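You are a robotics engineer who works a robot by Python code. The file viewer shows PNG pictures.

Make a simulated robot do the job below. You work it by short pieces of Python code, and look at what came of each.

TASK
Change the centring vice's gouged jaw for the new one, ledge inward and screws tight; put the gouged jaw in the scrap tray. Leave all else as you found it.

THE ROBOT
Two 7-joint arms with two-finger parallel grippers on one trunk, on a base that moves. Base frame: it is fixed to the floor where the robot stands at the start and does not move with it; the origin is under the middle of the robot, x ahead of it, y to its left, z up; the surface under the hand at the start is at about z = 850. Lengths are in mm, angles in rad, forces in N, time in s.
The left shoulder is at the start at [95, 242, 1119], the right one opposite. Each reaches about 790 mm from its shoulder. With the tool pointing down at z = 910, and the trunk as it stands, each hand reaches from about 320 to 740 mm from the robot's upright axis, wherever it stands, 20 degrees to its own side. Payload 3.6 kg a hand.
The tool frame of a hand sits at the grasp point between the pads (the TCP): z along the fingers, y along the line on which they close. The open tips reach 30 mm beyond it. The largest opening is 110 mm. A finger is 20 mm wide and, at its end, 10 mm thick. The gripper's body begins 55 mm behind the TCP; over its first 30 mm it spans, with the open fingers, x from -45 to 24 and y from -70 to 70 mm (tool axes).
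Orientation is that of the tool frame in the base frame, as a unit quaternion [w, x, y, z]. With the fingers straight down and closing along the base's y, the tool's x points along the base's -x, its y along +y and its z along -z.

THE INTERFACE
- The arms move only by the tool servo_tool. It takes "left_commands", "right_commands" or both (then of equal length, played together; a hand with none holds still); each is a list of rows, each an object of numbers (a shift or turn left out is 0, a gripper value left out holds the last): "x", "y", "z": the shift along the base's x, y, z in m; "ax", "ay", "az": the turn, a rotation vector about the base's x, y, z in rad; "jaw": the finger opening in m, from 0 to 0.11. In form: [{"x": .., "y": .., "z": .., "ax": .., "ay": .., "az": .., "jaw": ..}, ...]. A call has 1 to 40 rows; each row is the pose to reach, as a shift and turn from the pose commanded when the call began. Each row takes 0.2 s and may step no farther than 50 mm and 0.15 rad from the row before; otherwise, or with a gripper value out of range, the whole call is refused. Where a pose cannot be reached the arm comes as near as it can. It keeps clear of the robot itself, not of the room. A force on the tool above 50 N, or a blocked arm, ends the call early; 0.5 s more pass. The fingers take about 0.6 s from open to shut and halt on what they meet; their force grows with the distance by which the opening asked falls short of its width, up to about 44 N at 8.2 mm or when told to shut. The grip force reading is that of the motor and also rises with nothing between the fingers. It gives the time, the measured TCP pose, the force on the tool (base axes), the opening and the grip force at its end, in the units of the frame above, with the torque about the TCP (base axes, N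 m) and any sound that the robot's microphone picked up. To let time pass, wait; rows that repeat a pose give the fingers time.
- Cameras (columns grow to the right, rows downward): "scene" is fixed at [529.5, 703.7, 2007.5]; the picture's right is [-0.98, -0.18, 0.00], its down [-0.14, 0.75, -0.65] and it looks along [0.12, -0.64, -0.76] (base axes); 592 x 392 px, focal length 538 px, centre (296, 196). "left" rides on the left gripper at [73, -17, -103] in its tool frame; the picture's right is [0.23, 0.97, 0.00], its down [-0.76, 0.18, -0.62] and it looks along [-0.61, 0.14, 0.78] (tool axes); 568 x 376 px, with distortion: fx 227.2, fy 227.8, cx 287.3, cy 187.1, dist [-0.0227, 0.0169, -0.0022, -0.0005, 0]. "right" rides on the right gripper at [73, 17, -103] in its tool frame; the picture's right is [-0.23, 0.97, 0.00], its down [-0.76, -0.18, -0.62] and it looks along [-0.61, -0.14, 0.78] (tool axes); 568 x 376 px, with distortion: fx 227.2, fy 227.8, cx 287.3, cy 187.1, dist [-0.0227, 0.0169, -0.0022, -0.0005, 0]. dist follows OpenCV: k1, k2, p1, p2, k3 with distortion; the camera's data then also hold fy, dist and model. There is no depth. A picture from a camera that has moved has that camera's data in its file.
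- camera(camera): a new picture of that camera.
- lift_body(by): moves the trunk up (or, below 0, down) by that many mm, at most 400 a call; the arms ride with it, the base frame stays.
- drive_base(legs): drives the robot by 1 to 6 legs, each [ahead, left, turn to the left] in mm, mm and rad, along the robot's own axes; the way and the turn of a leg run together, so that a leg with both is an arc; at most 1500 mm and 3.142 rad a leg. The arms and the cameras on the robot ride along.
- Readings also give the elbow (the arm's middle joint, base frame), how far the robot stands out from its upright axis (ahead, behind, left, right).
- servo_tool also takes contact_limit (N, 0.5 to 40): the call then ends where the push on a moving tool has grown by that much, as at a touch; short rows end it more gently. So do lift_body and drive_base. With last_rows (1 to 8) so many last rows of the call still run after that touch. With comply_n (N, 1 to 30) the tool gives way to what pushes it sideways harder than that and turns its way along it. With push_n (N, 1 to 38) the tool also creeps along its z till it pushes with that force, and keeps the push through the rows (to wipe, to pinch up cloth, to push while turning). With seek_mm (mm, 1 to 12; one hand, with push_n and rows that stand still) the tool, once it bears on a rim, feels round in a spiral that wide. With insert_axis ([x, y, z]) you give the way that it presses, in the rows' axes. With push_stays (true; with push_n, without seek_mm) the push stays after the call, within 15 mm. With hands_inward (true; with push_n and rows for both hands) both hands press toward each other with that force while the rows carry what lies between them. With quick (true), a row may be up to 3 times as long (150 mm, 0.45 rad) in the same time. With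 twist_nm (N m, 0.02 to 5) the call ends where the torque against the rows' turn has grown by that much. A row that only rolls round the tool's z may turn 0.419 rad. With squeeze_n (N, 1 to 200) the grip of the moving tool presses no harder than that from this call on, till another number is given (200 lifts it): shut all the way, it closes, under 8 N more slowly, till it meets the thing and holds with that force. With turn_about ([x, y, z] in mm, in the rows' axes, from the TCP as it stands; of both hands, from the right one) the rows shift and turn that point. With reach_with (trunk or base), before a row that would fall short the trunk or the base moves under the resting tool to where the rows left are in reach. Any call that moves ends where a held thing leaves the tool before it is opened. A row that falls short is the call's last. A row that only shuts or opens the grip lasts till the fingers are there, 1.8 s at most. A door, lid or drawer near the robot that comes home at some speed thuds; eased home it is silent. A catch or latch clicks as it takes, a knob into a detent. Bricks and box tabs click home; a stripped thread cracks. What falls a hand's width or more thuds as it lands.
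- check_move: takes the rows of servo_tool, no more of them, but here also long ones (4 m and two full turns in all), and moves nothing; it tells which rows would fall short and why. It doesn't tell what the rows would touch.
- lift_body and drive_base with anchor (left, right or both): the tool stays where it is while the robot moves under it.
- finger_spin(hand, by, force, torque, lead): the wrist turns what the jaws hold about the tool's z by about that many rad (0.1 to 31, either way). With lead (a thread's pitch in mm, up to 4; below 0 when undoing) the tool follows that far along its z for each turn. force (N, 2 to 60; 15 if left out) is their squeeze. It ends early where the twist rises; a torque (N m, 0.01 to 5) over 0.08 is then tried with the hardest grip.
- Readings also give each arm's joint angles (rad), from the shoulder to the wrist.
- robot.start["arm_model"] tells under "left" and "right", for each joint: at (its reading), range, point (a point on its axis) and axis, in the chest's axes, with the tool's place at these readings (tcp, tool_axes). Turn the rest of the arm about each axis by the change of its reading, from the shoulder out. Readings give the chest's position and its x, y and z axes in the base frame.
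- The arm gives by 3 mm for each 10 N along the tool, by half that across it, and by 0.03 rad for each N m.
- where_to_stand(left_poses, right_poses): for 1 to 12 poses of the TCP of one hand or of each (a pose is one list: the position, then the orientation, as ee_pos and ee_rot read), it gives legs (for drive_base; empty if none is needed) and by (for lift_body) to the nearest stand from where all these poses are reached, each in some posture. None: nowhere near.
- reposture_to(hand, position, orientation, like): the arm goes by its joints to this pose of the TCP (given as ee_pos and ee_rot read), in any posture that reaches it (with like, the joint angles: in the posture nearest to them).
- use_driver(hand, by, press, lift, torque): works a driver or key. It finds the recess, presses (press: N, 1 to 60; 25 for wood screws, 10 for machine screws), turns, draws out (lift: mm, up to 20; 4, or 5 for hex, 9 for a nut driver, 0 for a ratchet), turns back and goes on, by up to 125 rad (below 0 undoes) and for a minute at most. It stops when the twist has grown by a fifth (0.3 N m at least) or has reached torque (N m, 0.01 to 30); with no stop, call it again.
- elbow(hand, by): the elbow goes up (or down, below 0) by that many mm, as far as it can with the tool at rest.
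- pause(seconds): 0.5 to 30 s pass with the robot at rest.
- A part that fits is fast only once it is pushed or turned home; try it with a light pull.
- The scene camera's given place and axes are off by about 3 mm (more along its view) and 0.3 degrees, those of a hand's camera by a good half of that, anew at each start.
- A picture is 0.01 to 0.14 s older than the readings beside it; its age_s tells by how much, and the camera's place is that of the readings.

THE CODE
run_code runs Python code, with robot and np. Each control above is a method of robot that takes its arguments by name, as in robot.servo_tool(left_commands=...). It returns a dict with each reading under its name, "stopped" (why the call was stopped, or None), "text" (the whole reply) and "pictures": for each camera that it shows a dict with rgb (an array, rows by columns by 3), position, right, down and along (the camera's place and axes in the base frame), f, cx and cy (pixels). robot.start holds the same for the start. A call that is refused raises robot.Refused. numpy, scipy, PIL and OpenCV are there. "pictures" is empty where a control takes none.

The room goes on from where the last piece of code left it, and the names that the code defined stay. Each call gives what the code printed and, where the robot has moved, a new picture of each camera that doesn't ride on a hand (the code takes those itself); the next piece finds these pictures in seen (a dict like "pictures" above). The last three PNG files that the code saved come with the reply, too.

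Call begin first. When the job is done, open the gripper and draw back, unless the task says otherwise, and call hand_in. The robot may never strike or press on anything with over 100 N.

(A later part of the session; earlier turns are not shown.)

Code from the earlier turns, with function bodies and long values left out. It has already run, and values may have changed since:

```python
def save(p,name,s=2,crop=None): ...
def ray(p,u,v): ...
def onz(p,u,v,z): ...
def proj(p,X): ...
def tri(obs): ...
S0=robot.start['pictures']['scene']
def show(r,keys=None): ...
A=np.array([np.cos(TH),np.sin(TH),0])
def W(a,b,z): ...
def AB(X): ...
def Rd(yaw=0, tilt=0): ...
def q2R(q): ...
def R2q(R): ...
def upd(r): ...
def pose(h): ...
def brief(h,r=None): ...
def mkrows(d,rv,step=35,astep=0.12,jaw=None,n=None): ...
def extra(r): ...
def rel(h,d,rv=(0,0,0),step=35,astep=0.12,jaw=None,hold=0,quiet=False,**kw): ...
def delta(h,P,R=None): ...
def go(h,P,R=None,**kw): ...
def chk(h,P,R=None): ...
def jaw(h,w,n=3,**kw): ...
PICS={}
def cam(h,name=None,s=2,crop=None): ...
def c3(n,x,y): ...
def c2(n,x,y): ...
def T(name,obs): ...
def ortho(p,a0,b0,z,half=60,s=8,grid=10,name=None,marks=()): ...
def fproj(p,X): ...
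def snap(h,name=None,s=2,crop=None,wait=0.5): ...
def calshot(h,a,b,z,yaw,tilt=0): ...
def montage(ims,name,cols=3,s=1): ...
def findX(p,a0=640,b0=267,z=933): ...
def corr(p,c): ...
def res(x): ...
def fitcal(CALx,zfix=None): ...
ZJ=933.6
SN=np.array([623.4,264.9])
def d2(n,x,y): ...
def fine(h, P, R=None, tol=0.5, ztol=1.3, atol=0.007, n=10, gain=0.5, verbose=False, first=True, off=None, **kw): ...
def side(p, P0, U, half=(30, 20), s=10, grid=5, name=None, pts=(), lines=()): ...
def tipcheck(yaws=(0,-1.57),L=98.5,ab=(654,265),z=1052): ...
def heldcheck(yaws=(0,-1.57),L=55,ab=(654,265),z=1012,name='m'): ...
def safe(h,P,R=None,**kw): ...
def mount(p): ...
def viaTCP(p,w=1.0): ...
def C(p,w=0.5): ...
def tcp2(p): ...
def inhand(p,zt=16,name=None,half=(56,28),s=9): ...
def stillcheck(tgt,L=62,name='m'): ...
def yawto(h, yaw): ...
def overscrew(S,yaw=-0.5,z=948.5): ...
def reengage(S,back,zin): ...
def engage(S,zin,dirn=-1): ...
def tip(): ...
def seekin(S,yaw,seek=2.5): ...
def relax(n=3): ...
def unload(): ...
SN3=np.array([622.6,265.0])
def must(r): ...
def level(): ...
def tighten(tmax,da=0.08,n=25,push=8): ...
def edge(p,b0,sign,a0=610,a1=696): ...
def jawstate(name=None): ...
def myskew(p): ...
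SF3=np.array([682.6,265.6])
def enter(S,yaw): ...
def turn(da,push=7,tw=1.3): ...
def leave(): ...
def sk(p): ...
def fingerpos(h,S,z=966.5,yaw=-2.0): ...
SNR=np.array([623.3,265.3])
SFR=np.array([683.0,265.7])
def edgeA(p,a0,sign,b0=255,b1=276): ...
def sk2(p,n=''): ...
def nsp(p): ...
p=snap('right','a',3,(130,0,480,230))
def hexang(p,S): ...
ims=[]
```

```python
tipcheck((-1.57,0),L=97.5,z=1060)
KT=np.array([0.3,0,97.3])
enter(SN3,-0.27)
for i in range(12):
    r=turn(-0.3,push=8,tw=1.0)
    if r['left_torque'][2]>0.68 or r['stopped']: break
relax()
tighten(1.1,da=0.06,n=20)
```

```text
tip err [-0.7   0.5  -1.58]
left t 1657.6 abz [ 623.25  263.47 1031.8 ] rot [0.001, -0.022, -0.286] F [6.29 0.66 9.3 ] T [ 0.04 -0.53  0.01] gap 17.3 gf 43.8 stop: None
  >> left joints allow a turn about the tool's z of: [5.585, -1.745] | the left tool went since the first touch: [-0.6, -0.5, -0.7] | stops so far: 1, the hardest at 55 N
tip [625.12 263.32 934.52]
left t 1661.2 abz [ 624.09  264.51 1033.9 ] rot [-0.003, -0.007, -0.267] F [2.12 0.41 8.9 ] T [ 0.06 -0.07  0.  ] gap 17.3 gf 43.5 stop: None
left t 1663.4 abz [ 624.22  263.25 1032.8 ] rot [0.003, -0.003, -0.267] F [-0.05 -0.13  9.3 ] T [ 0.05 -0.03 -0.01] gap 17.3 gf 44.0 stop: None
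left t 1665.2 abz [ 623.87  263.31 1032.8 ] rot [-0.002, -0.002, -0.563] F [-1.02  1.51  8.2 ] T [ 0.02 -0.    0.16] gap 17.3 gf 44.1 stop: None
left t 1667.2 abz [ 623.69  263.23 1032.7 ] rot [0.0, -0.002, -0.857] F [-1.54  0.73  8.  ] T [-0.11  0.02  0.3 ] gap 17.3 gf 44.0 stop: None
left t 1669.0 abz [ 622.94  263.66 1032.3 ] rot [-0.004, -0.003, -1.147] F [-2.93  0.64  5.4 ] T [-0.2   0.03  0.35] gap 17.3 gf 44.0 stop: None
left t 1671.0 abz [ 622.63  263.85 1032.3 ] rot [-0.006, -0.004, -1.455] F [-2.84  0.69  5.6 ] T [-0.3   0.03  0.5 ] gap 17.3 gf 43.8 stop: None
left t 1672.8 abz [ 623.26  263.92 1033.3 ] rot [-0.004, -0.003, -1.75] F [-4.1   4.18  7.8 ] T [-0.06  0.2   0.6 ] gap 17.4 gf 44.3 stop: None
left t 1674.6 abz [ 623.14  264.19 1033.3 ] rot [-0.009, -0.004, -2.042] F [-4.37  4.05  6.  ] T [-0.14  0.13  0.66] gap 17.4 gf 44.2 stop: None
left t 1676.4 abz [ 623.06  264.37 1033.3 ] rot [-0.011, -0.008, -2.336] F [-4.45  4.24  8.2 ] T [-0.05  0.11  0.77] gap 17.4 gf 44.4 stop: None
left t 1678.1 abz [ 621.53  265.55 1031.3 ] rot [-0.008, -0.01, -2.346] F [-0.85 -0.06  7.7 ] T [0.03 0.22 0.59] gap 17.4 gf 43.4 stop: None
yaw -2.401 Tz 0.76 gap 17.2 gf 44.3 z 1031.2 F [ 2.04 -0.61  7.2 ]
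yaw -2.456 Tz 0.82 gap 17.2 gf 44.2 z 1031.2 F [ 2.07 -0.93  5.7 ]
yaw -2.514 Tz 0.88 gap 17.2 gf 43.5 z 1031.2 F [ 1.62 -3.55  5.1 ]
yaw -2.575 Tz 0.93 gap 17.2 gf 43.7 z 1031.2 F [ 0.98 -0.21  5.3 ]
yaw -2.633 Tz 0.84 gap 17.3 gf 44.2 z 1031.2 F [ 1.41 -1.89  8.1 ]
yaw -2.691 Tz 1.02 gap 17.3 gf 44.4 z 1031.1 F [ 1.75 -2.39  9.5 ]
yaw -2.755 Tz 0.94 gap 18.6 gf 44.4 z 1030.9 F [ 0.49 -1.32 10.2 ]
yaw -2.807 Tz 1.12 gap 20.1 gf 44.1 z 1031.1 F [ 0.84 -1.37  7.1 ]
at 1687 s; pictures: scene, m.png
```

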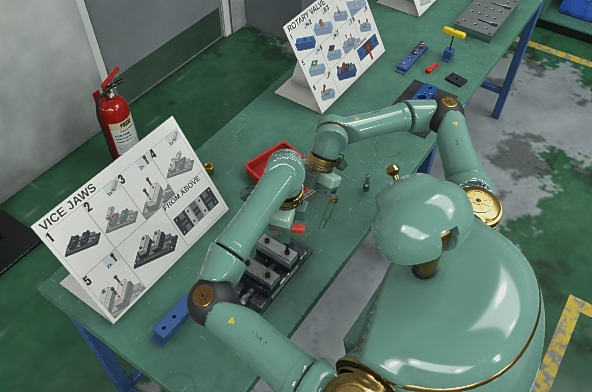

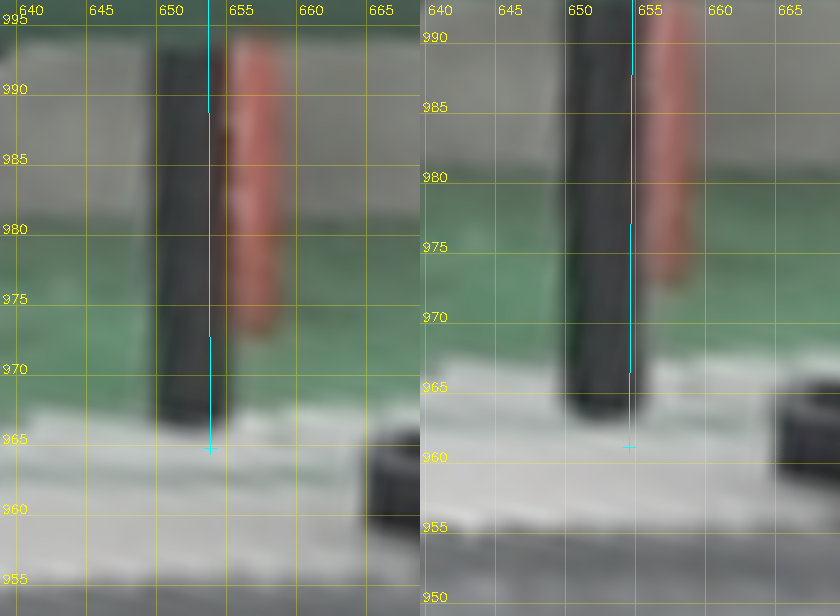

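```python
KT=np.array([0.8,0,95.5])
print(leave(),tip())
enter(SF3,-0.02)
for i in range(12):
    r=turn(-0.3,push=8,tw=1.0)
    if r['left_torque'][2]>0.68 or r['stopped']: break
    if np.linalg.norm(r['left_contact_force'][:2])>4: relax(1)
relax()
tighten(1.1,da=0.06,n=20)
```

```text
left t 1691.3 abz [ 621.27  265.64 1030.8 ] rot [-0.002, -0.003, -2.649] F [-1.44 -0.22  1.2 ] T [0.03 0.09 0.04] gap 17.7 gf 44.3 stop: None
left t 1693.5 abz [ 621.1   266.01 1030.8 ] rot [-0.001, -0.009, -2.645] F [ 0.14 -1.03  1.7 ] T [-0.1   0.01  0.05] gap 17.7 gf 44.2 stop: None
left t 1695.4 abz [ 620.96  265.83 1030.9 ] rot [0.002, -0.008, -2.645] F [ 0.39 -1.58 -2.5 ] T [-0.05 -0.01  0.07] gap 17.6 gf 44.2 stop: stopped in row 7 (left hand): the force on the tool changed by as much as was asked; the commanded pose now lies on the row's line, as far along as the tool got
  >> left joints allow a turn about the tool's z of: [3.142, -4.014] | stops so far: 1, the hardest at 55 N | stopped in row 7 (left hand): the force on the tool changed by as much as was asked; the commanded pose now lies on the row's line, as far along as the tool got
Traceback (most recent call last):
  File "code125", line 3, in <module>
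    print(leave(),tip())
          ~~~~~^^
  File "code112", line 20, in leave
    must(rel('left',[0,0,16],step=1,contact_limit=12))
    ~~~~^^^^^^^^^^^^^^^^^^^^^^^^^^^^^^^^^^^^^^^^^^^^^^
  File "code93", line 3, in must
    if r['stopped']: raise RuntimeError(r['stopped'])
                     ^^^^^^^^^^^^^^^^^^^^^^^^^^^^^^^^
RuntimeError: stopped in row 7 (left hand): the force on the tool changed by as much as was asked; the commanded pose now lies on the row's line, as far along as the tool got
at 1695 s; pictures: scene
```

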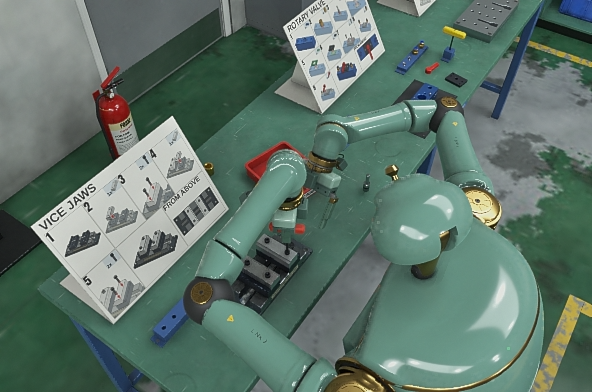

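```python
rel('left',[0,0,0],[0,0,0.06],astep=0.03,hold=2)
r=rel('left',[0,0,16],step=1,contact_limit=12)
print(tip())
pr=snap('right'); side(C(pr),W(*SN,950),A,half=(22,22),s=12,name='a');
```

```text
left t 1696.2 abz [ 621.26  265.42 1031.5 ] rot [0.0, 0.0, -2.591] F [-0.59 -2.57 -0.7 ] T [-0.11  0.02 -0.01] gap 17.6 gf 44.1 stop: None
  >> left joints allow a turn about the tool's z of: [3.142, -4.014] | stops so far: 1, the hardest at 55 N
left t 1699.9 abz [ 623.17  266.29 1048.  ] rot [0.002, 0.003, -2.591] F [-0.4   0.15  0.4 ] T [ 0.    0.   -0.01] gap 17.6 gf 43.6 stop: None
  >> left joints allow a turn about the tool's z of: [3.142, -4.014] | stops so far: 1, the hardest at 55 N
[623.93 266.97 952.5 ]
at 1700 s; pictures: scene, a.png
```

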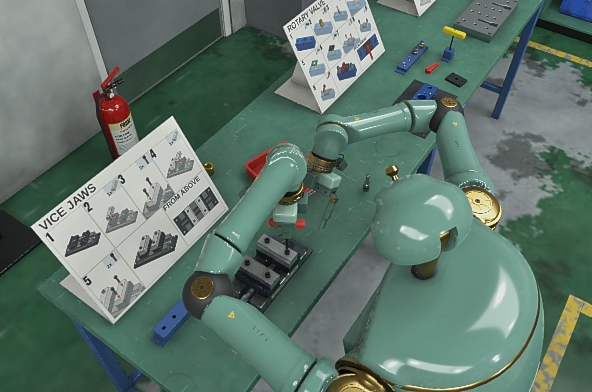

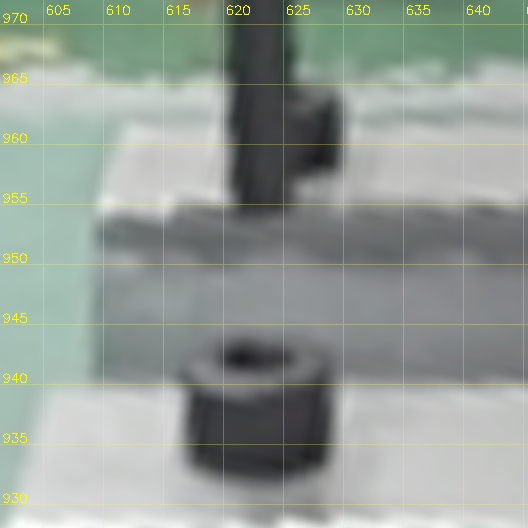

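```python
KT=np.array([0.3,0,94.5])
enter(SF3,-0.02)
for i in range(12):
    r=turn(-0.3,push=8,tw=1.0)
    if r['left_torque'][2]>0.68 or r['stopped']: break
    if np.linalg.norm(r['left_contact_force'][:2])>4: relax(1)
relax()
tighten(1.1,da=0.06,n=20)
```

```text
tip err [ 0.94 -0.36 -0.38]
left t 1725.0 abz [ 684.88  268.55 1031.1 ] rot [-0.022, 0.018, -0.0] F [-4.33 -3.29  6.8 ] T [-0.27  0.43 -0.02] gap 17.6 gf 43.6 stop: None
  >> left joints allow a turn about the tool's z of: [5.585, -1.571] | the left tool went since the first touch: [2.0, 1.5, -3.3] | stops so far: 1, the hardest at 55 N
tip [682.9  266.45 936.64]
left t 1728.2 abz [ 682.21  266.68 1032.2 ] rot [-0.017, 0.002, -0.013] F [ 1.28 -0.41  6.7 ] T [-0.13  0.02  0.03] gap 17.6 gf 43.9 stop: None
left t 1729.5 abz [ 682.52  266.49 1032.3 ] rot [0.002, 0.0, -0.013] F [-1.27 -0.36  7.4 ] T [-0.03  0.1   0.01] gap 17.6 gf 44.5 stop: None
left t 1731.3 abz [ 682.49  265.59 1030.7 ] rot [0.008, 0.002, -0.309] F [-1.41  0.68  7.  ] T [-0.02  0.14  0.13] gap 17.6 gf 44.0 stop: None
left t 1733.1 abz [ 682.45  265.91 1030.7 ] rot [0.004, -0.001, -0.607] F [-1.23  0.54  8.5 ] T [0.13 0.17 0.24] gap 17.6 gf 44.0 stop: None
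left t 1734.9 abz [ 682.22  265.69 1030.7 ] rot [0.004, -0.001, -0.901] F [-1.03  0.08  8.6 ] T [0.12 0.3  0.32] gap 17.6 gf 44.1 stop: None
left t 1736.7 abz [ 682.49  265.59 1030.7 ] rot [0.007, -0.001, -1.199] F [-0.75  1.64  7.9 ] T [0.04 0.24 0.44] gap 17.6 gf 43.9 stop: None
left t 1738.5 abz [ 682.39  265.55 1030.6 ] rot [0.004, 0.003, -1.492] F [-0.44  0.24  7.3 ] T [ 0.03 -0.09  0.48] gap 17.6 gf 44.3 stop: None
left t 1740.3 abz [ 682.26  265.6  1030.6 ] rot [0.001, -0.004, -1.794] F [-0.51  0.87  7.7 ] T [0.26 0.16 0.54] gap 17.7 gf 44.2 stop: None
left t 1742.1 abz [ 682.17  265.56 1030.6 ] rot [0.001, -0.005, -2.088] F [-1.55 -0.7   4.2 ] T [ 0.13 -0.11  0.69] gap 17.7 gf 43.4 stop: None
left t 1745.6 abz [ 682.04  265.61 1030.6 ] rot [0.002, -0.007, -2.099] F [ 1.46 -0.55  6.2 ] T [0.1  0.05 0.47] gap 17.7 gf 43.6 stop: None
yaw -2.147 Tz 0.77 gap 17.7 gf 43.9 z 1030.6 F [ 2.04 -0.39  6.8 ]
yaw -2.207 Tz 0.74 gap 17.5 gf 44.0 z 1030.6 F [1.71 0.34 8.5 ]
yaw -2.265 Tz 0.80 gap 17.5 gf 44.0 z 1030.5 F [ 1.8  -1.05  8.2 ]
yaw -2.328 Tz 0.82 gap 17.5 gf 44.1 z 1030.5 F [ 1.76 -0.74  9.7 ]
yaw -2.383 Tz 0.83 gap 17.5 gf 43.8 z 1030.5 F [1.03 1.13 7.6 ]
yaw -2.442 Tz 0.85 gap 17.5 gf 44.1 z 1030.5 F [0.84 0.82 7.8 ]
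yaw -2.498 Tz 0.91 gap 17.6 gf 44.1 z 1030.5 F [ 1.32 -0.72  8.2 ]
yaw -2.560 Tz 0.87 gap 17.6 gf 44.3 z 1030.5 F [ 1.75 -2.39  8.3 ]
yaw -2.619 Tz 1.08 gap 18.0 gf 44.1 z 1030.3 F [ 2.   -1.51  8.9 ]
yaw -2.675 Tz 1.19 gap 19.4 gf 44.3 z 1030.2 F [ 5.02  0.08 10.  ]
at 1756 s; pictures: scene
```

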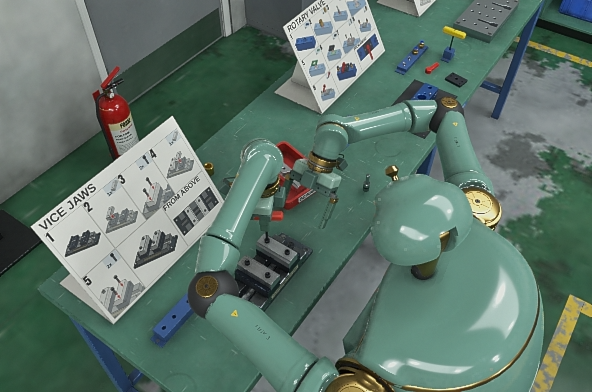

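```python
for i in range(10):
    r=rel('left',[0,0,0],[0,0,0.04],hold=2,quiet=True)
    if r['left_torque'][2]<0.1: break
rel('left',[0,0,0],[0,0,0.05],hold=2)
print(leave(),tip())
must(rel('left',[0,0,8],quiet=True))
tipcheck((-3.0,-1.57,0),L=94,z=1058)
```

```text
left t 1760.0 abz [ 680.71  266.11 1029.4 ] rot [0.005, -0.012, -2.468] F [1.79 1.14 5.2 ] T [ 0.12 -0.09 -0.03] gap 16.6 gf 43.7 stop: None
  >> left joints allow a turn about the tool's z of: [3.142, -4.014] | stops so far: 1, the hardest at 55 N
left t 1761.5 abz [ 680.66  265.97 1029.6 ] rot [0.005, -0.01, -2.466] F [ 1.29 -0.18 -1.5 ] T [-0.   -0.11 -0.01] gap 16.6 gf 44.3 stop: None
left t 1762.6 abz [ 682.24  264.93 1029.9 ] rot [0.001, 0.006, -2.466] F [ 0.13  1.16 -0.9 ] T [ 0.12 -0.01  0.  ] gap 16.6 gf 44.4 stop: None
left t 1766.2 abz [ 682.52  264.07 1045.5 ] rot [-0.001, 0.003, -2.468] F [-0.07 -0.8  -0.7 ] T [0.01 0.   0.  ] gap 16.6 gf 43.9 stop: None
  >> left joints allow a turn about the tool's z of: [3.142, -3.84] | stops so far: 1, the hardest at 55 N
-2.467866985931424 [682.65 264.42 951.  ]
at 1775 s; pictures: scene, m.png
```

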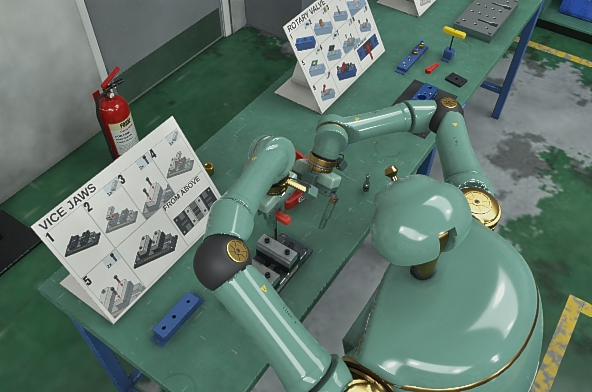

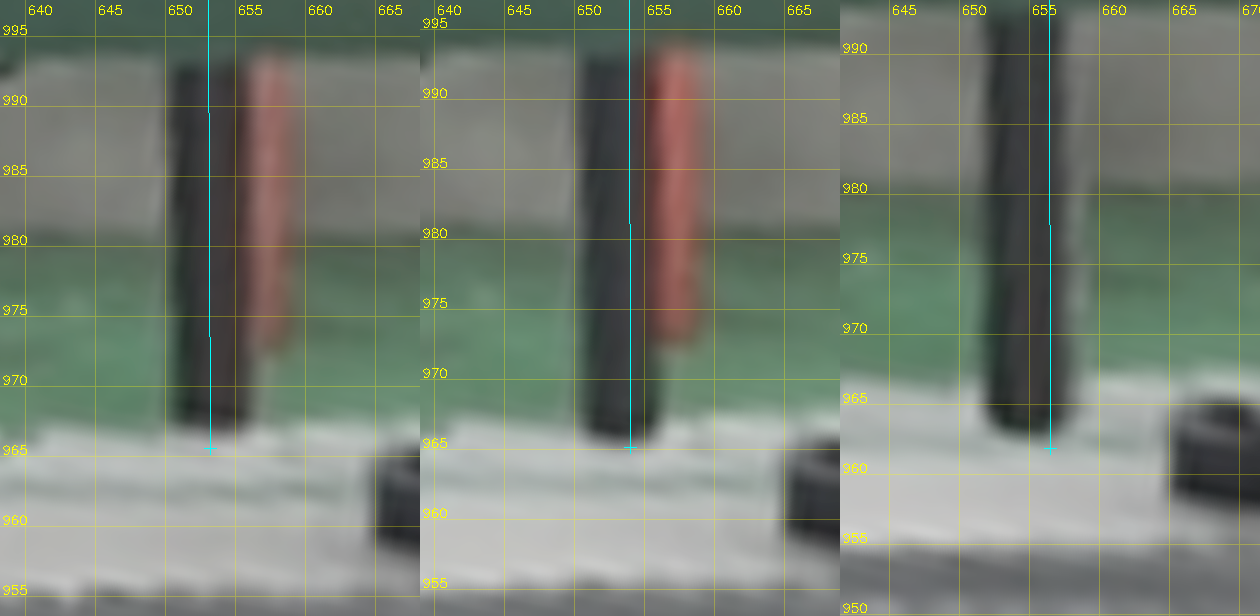

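```python
KT=np.array([0.8,0,93.0])
must(safe('left',W(680,340,1090),Rd(0),quiet=True))
must(safe('left',W(758.2,480.2,1050),Rd(0),quiet=True))
must(safe('left',W(758.2,480.2,990),Rd(0),quiet=True))
for z in(882,878):
    pb=snap('left'); P,R=tcp2(pb); t=AB(P+R.apply(KT)); print('tip',t)
    must(rel('left',W(0.7*(757.3-t[0]),0.7*(480.2-t[1]),z-t[2]),step=3,hold=1,quiet=True,contact_limit=4))
r=rel('left',[0,0,-27],step=1,contact_limit=5)
upd(robot.pause(seconds=0.5)); brief('left'); print(tip())
```

```text
tip [757.89 479.53 896.34]
tip [758.95 480.34 881.89]
left t 1782.9 abz [758.74 480.47 968.6 ] rot [-0.002, -0.0, 0.006] F [-1.62 -0.3   0.2 ] T [0.03 0.19 0.02] gap 16.6 gf 44.1 stop: stopped in row 5 (left hand): the force on the tool changed by as much as was asked; the commanded pose now lies on the row's line, as far along as the tool got
  >> left joints allow a turn about the tool's z of: [5.061, -1.92] | stops so far: 1, the hardest at 55 N | stopped in row 5 (left hand): the force on the tool changed by as much as was asked; the commanded pose now lies on the row's line, as far along as the tool got
left t 1783.4 abz [759.01 480.37 968.2 ] rot [-0.0, 0.002, 0.006] F [-2.09  0.48 -0.3 ] T [0.03 0.22 0.  ] gap 16.6 gf 43.9 stop: None
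[758.03 480.32 875.2 ]
at 1783 s; pictures: scene
```

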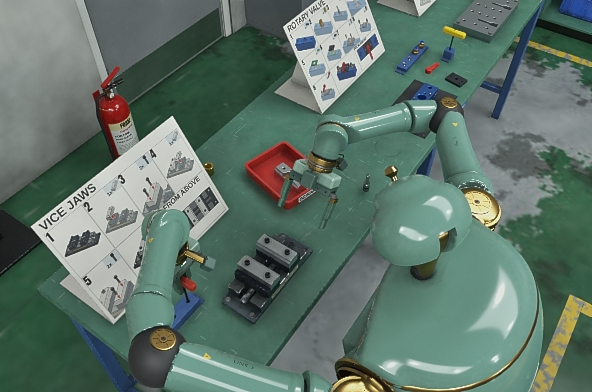

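```python
rel('left',W(-1.1,0.2,0.3),hold=1)
r=rel('left',[0,0,-25],step=1,contact_limit=5)
upd(robot.pause(seconds=0.5)); brief('left'); print(tip())
```

```text
left t 1783.9 abz [758.88 480.42 968.2 ] rot [-0.002, -0.0, 0.006] F [-2.14  0.12 -1.4 ] T [0.01 0.21 0.  ] gap 16.6 gf 44.1 stop: None
  >> left joints allow a turn about the tool's z of: [5.061, -1.92] | stops so far: 1, the hardest at 55 N
left t 1789.7 abz [756.91 480.4  948.  ] rot [-0.002, -0.002, 0.004] F [-0.91  0.79 -0.6 ] T [0.07 0.08 0.  ] gap 16.6 gf 44.0 stop: stopped in row 25 (left hand): the force on the tool changed by as much as was asked; the commanded pose now lies on the row's line, as far along as the tool got
  >> left joints allow a turn about the tool's z of: [5.061, -1.92] | stops so far: 1, the hardest at 55 N | stopped in row 25 (left hand): the force on the tool changed by as much as was asked; the commanded pose now lies on the row's line, as far along as the tool got
left t 1790.2 abz [756.91 480.4  948.  ] rot [0.0, 0.0, 0.004] F [-1.64  0.46  0.2 ] T [0.07 0.06 0.02] gap 16.6 gf 44.2 stop: None
[756.11 480.4  855.  ]
at 1790 s; pictures: scene
```

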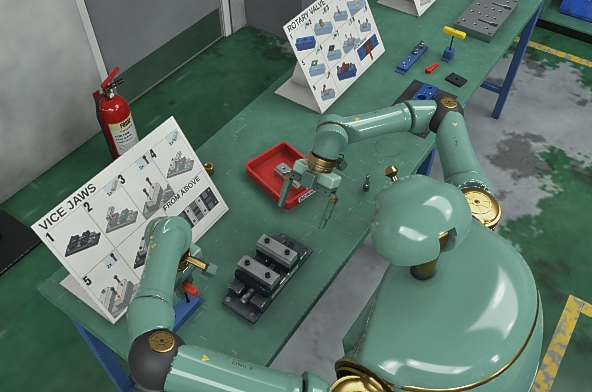

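```python
jaw('left',50,n=3)
must(rel('left',[0,0,50],step=5,contact_limit=4,quiet=True))
must(rel('left',[0,0,65],quiet=True))
pr=snap('right'); side(C(pr),W(653,265,930),A,half=(25,58),s=11,name='b')
must(safe('right',W(640,100,1040),Rd(1.57,0),quiet=True))
must(safe('left',W(650,305,1060),Rd(0),quiet=True,jaw=110))
p=jawstate('fin'); sk2(p,'final')
ortho(C(p),653,305,ZJ,half=(58,68),s=7,grid=5,name='a')
for S in(SNR,SFR): print(hexang(p,S)[0])
```

```text
left t 1791.2 abz [757.44 478.99 947.3 ] rot [0.0, 0.0, 0.004] F [-0.2  -0.53 -1.2 ] T [-0.05 -0.02  0.02] gap 49.7 gf 0.1 stop: None
  >> left joints allow a turn about the tool's z of: [5.061, -1.92] | stops so far: 1, the hardest at 55 N
skew vs other jaw (orig -3) -2.1 mrad, spacing (orig 106.9) 106.70 (np.float64(2.4), np.float64(250.6), np.float64(1.0)) (np.float64(4.5), np.float64(357.3), np.float64(0.99))
final skew -2.1 spacing 106.70 L 98.88 norm 106.83
[18.49 -1.5   0.25  0.1 ]
[19.26  1.25  1.5   0.85]
at 1800 s; pictures: scene, b.png, a.png
```

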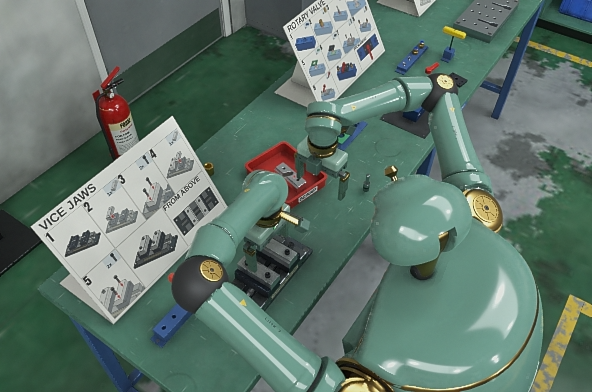

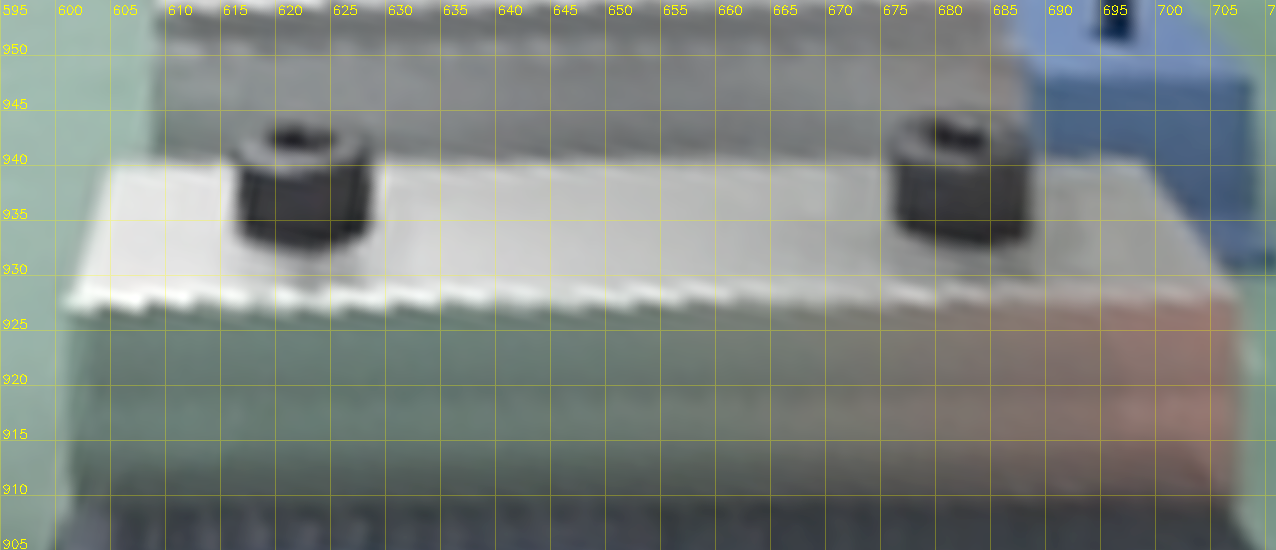

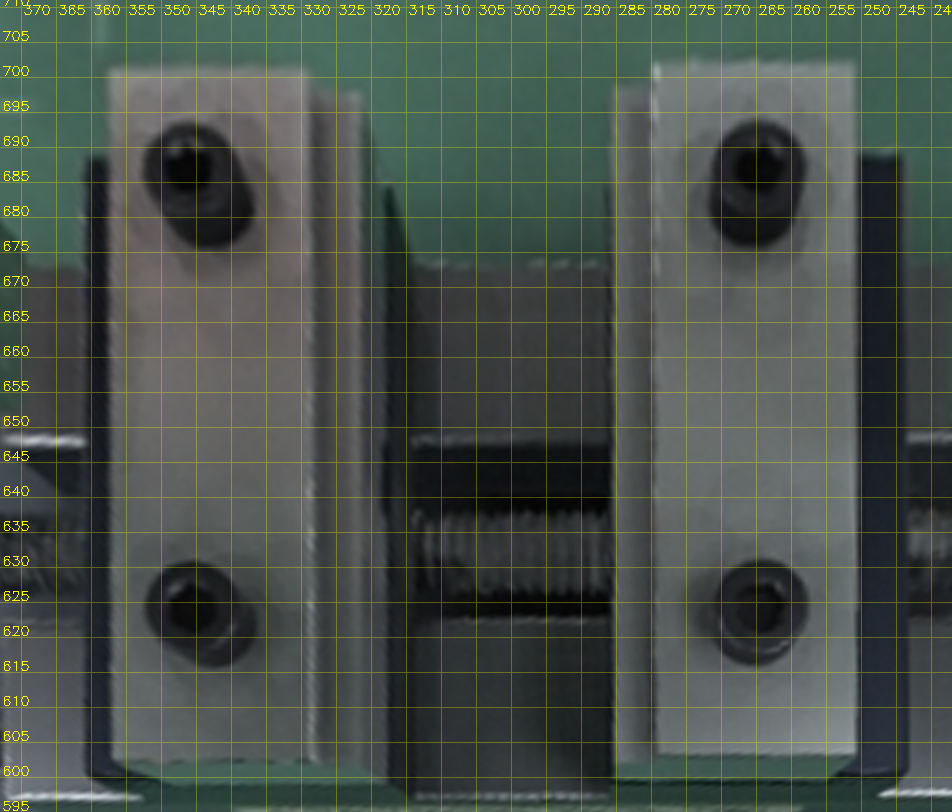

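```python
must(safe('left',W(640,330,1110),Rd(0),quiet=True))
must(safe('left',W(620,500,1120),Rd(0),quiet=True))
must(safe('right',W(620,90,1100),Rd(1.57,0),quiet=True))
r=upd(robot.drive_base(legs=[[-330,0,0]])); brief('left'); brief('right'); extra(r)
upd(robot.pause(seconds=2))
S1=robot.camera(camera='scene')['pictures']['scene']
montage([S0['rgb'][20:370,20:480],S1['rgb'][20:370,20:480]],'m',2,2)
```

```text
left t 1806.1 abz [ 288.93  495.99 1120.8 ] rot [-0.0, 0.002, -0.004] F [ 1.27  0.58 -0.5 ] T [-0.    0.03 -0.01] gap 110.1 gf 0.0 stop: None
right t 1806.1 abz [ 293.6    87.55 1100.4 ] rot [-0.002, -0.003, 1.563] F [ 0.91  0.41 -0.6 ] T [ 0.04  0.06 -0.03] gap 110.1 gf 0.0 stop: None
  >> stops so far: 1, the hardest at 55 N
at 1808 s; pictures: scene, m.png
```

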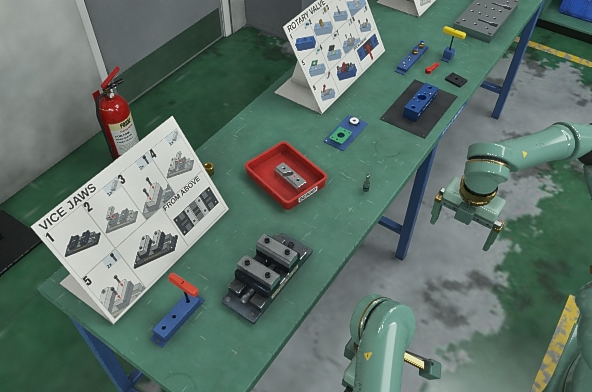

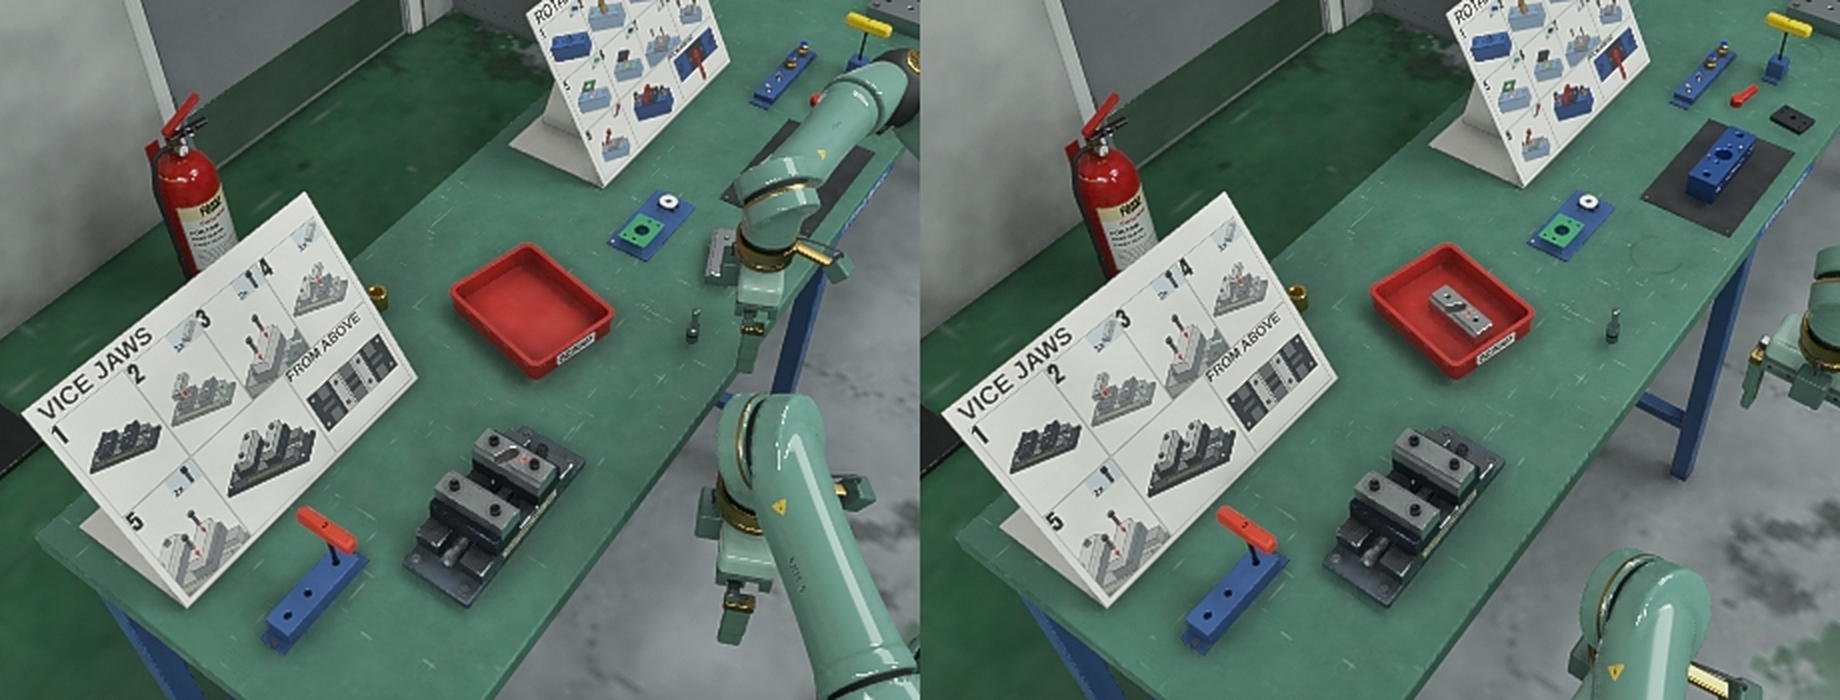

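Request:
hand_in()

```text
Handed in.
```

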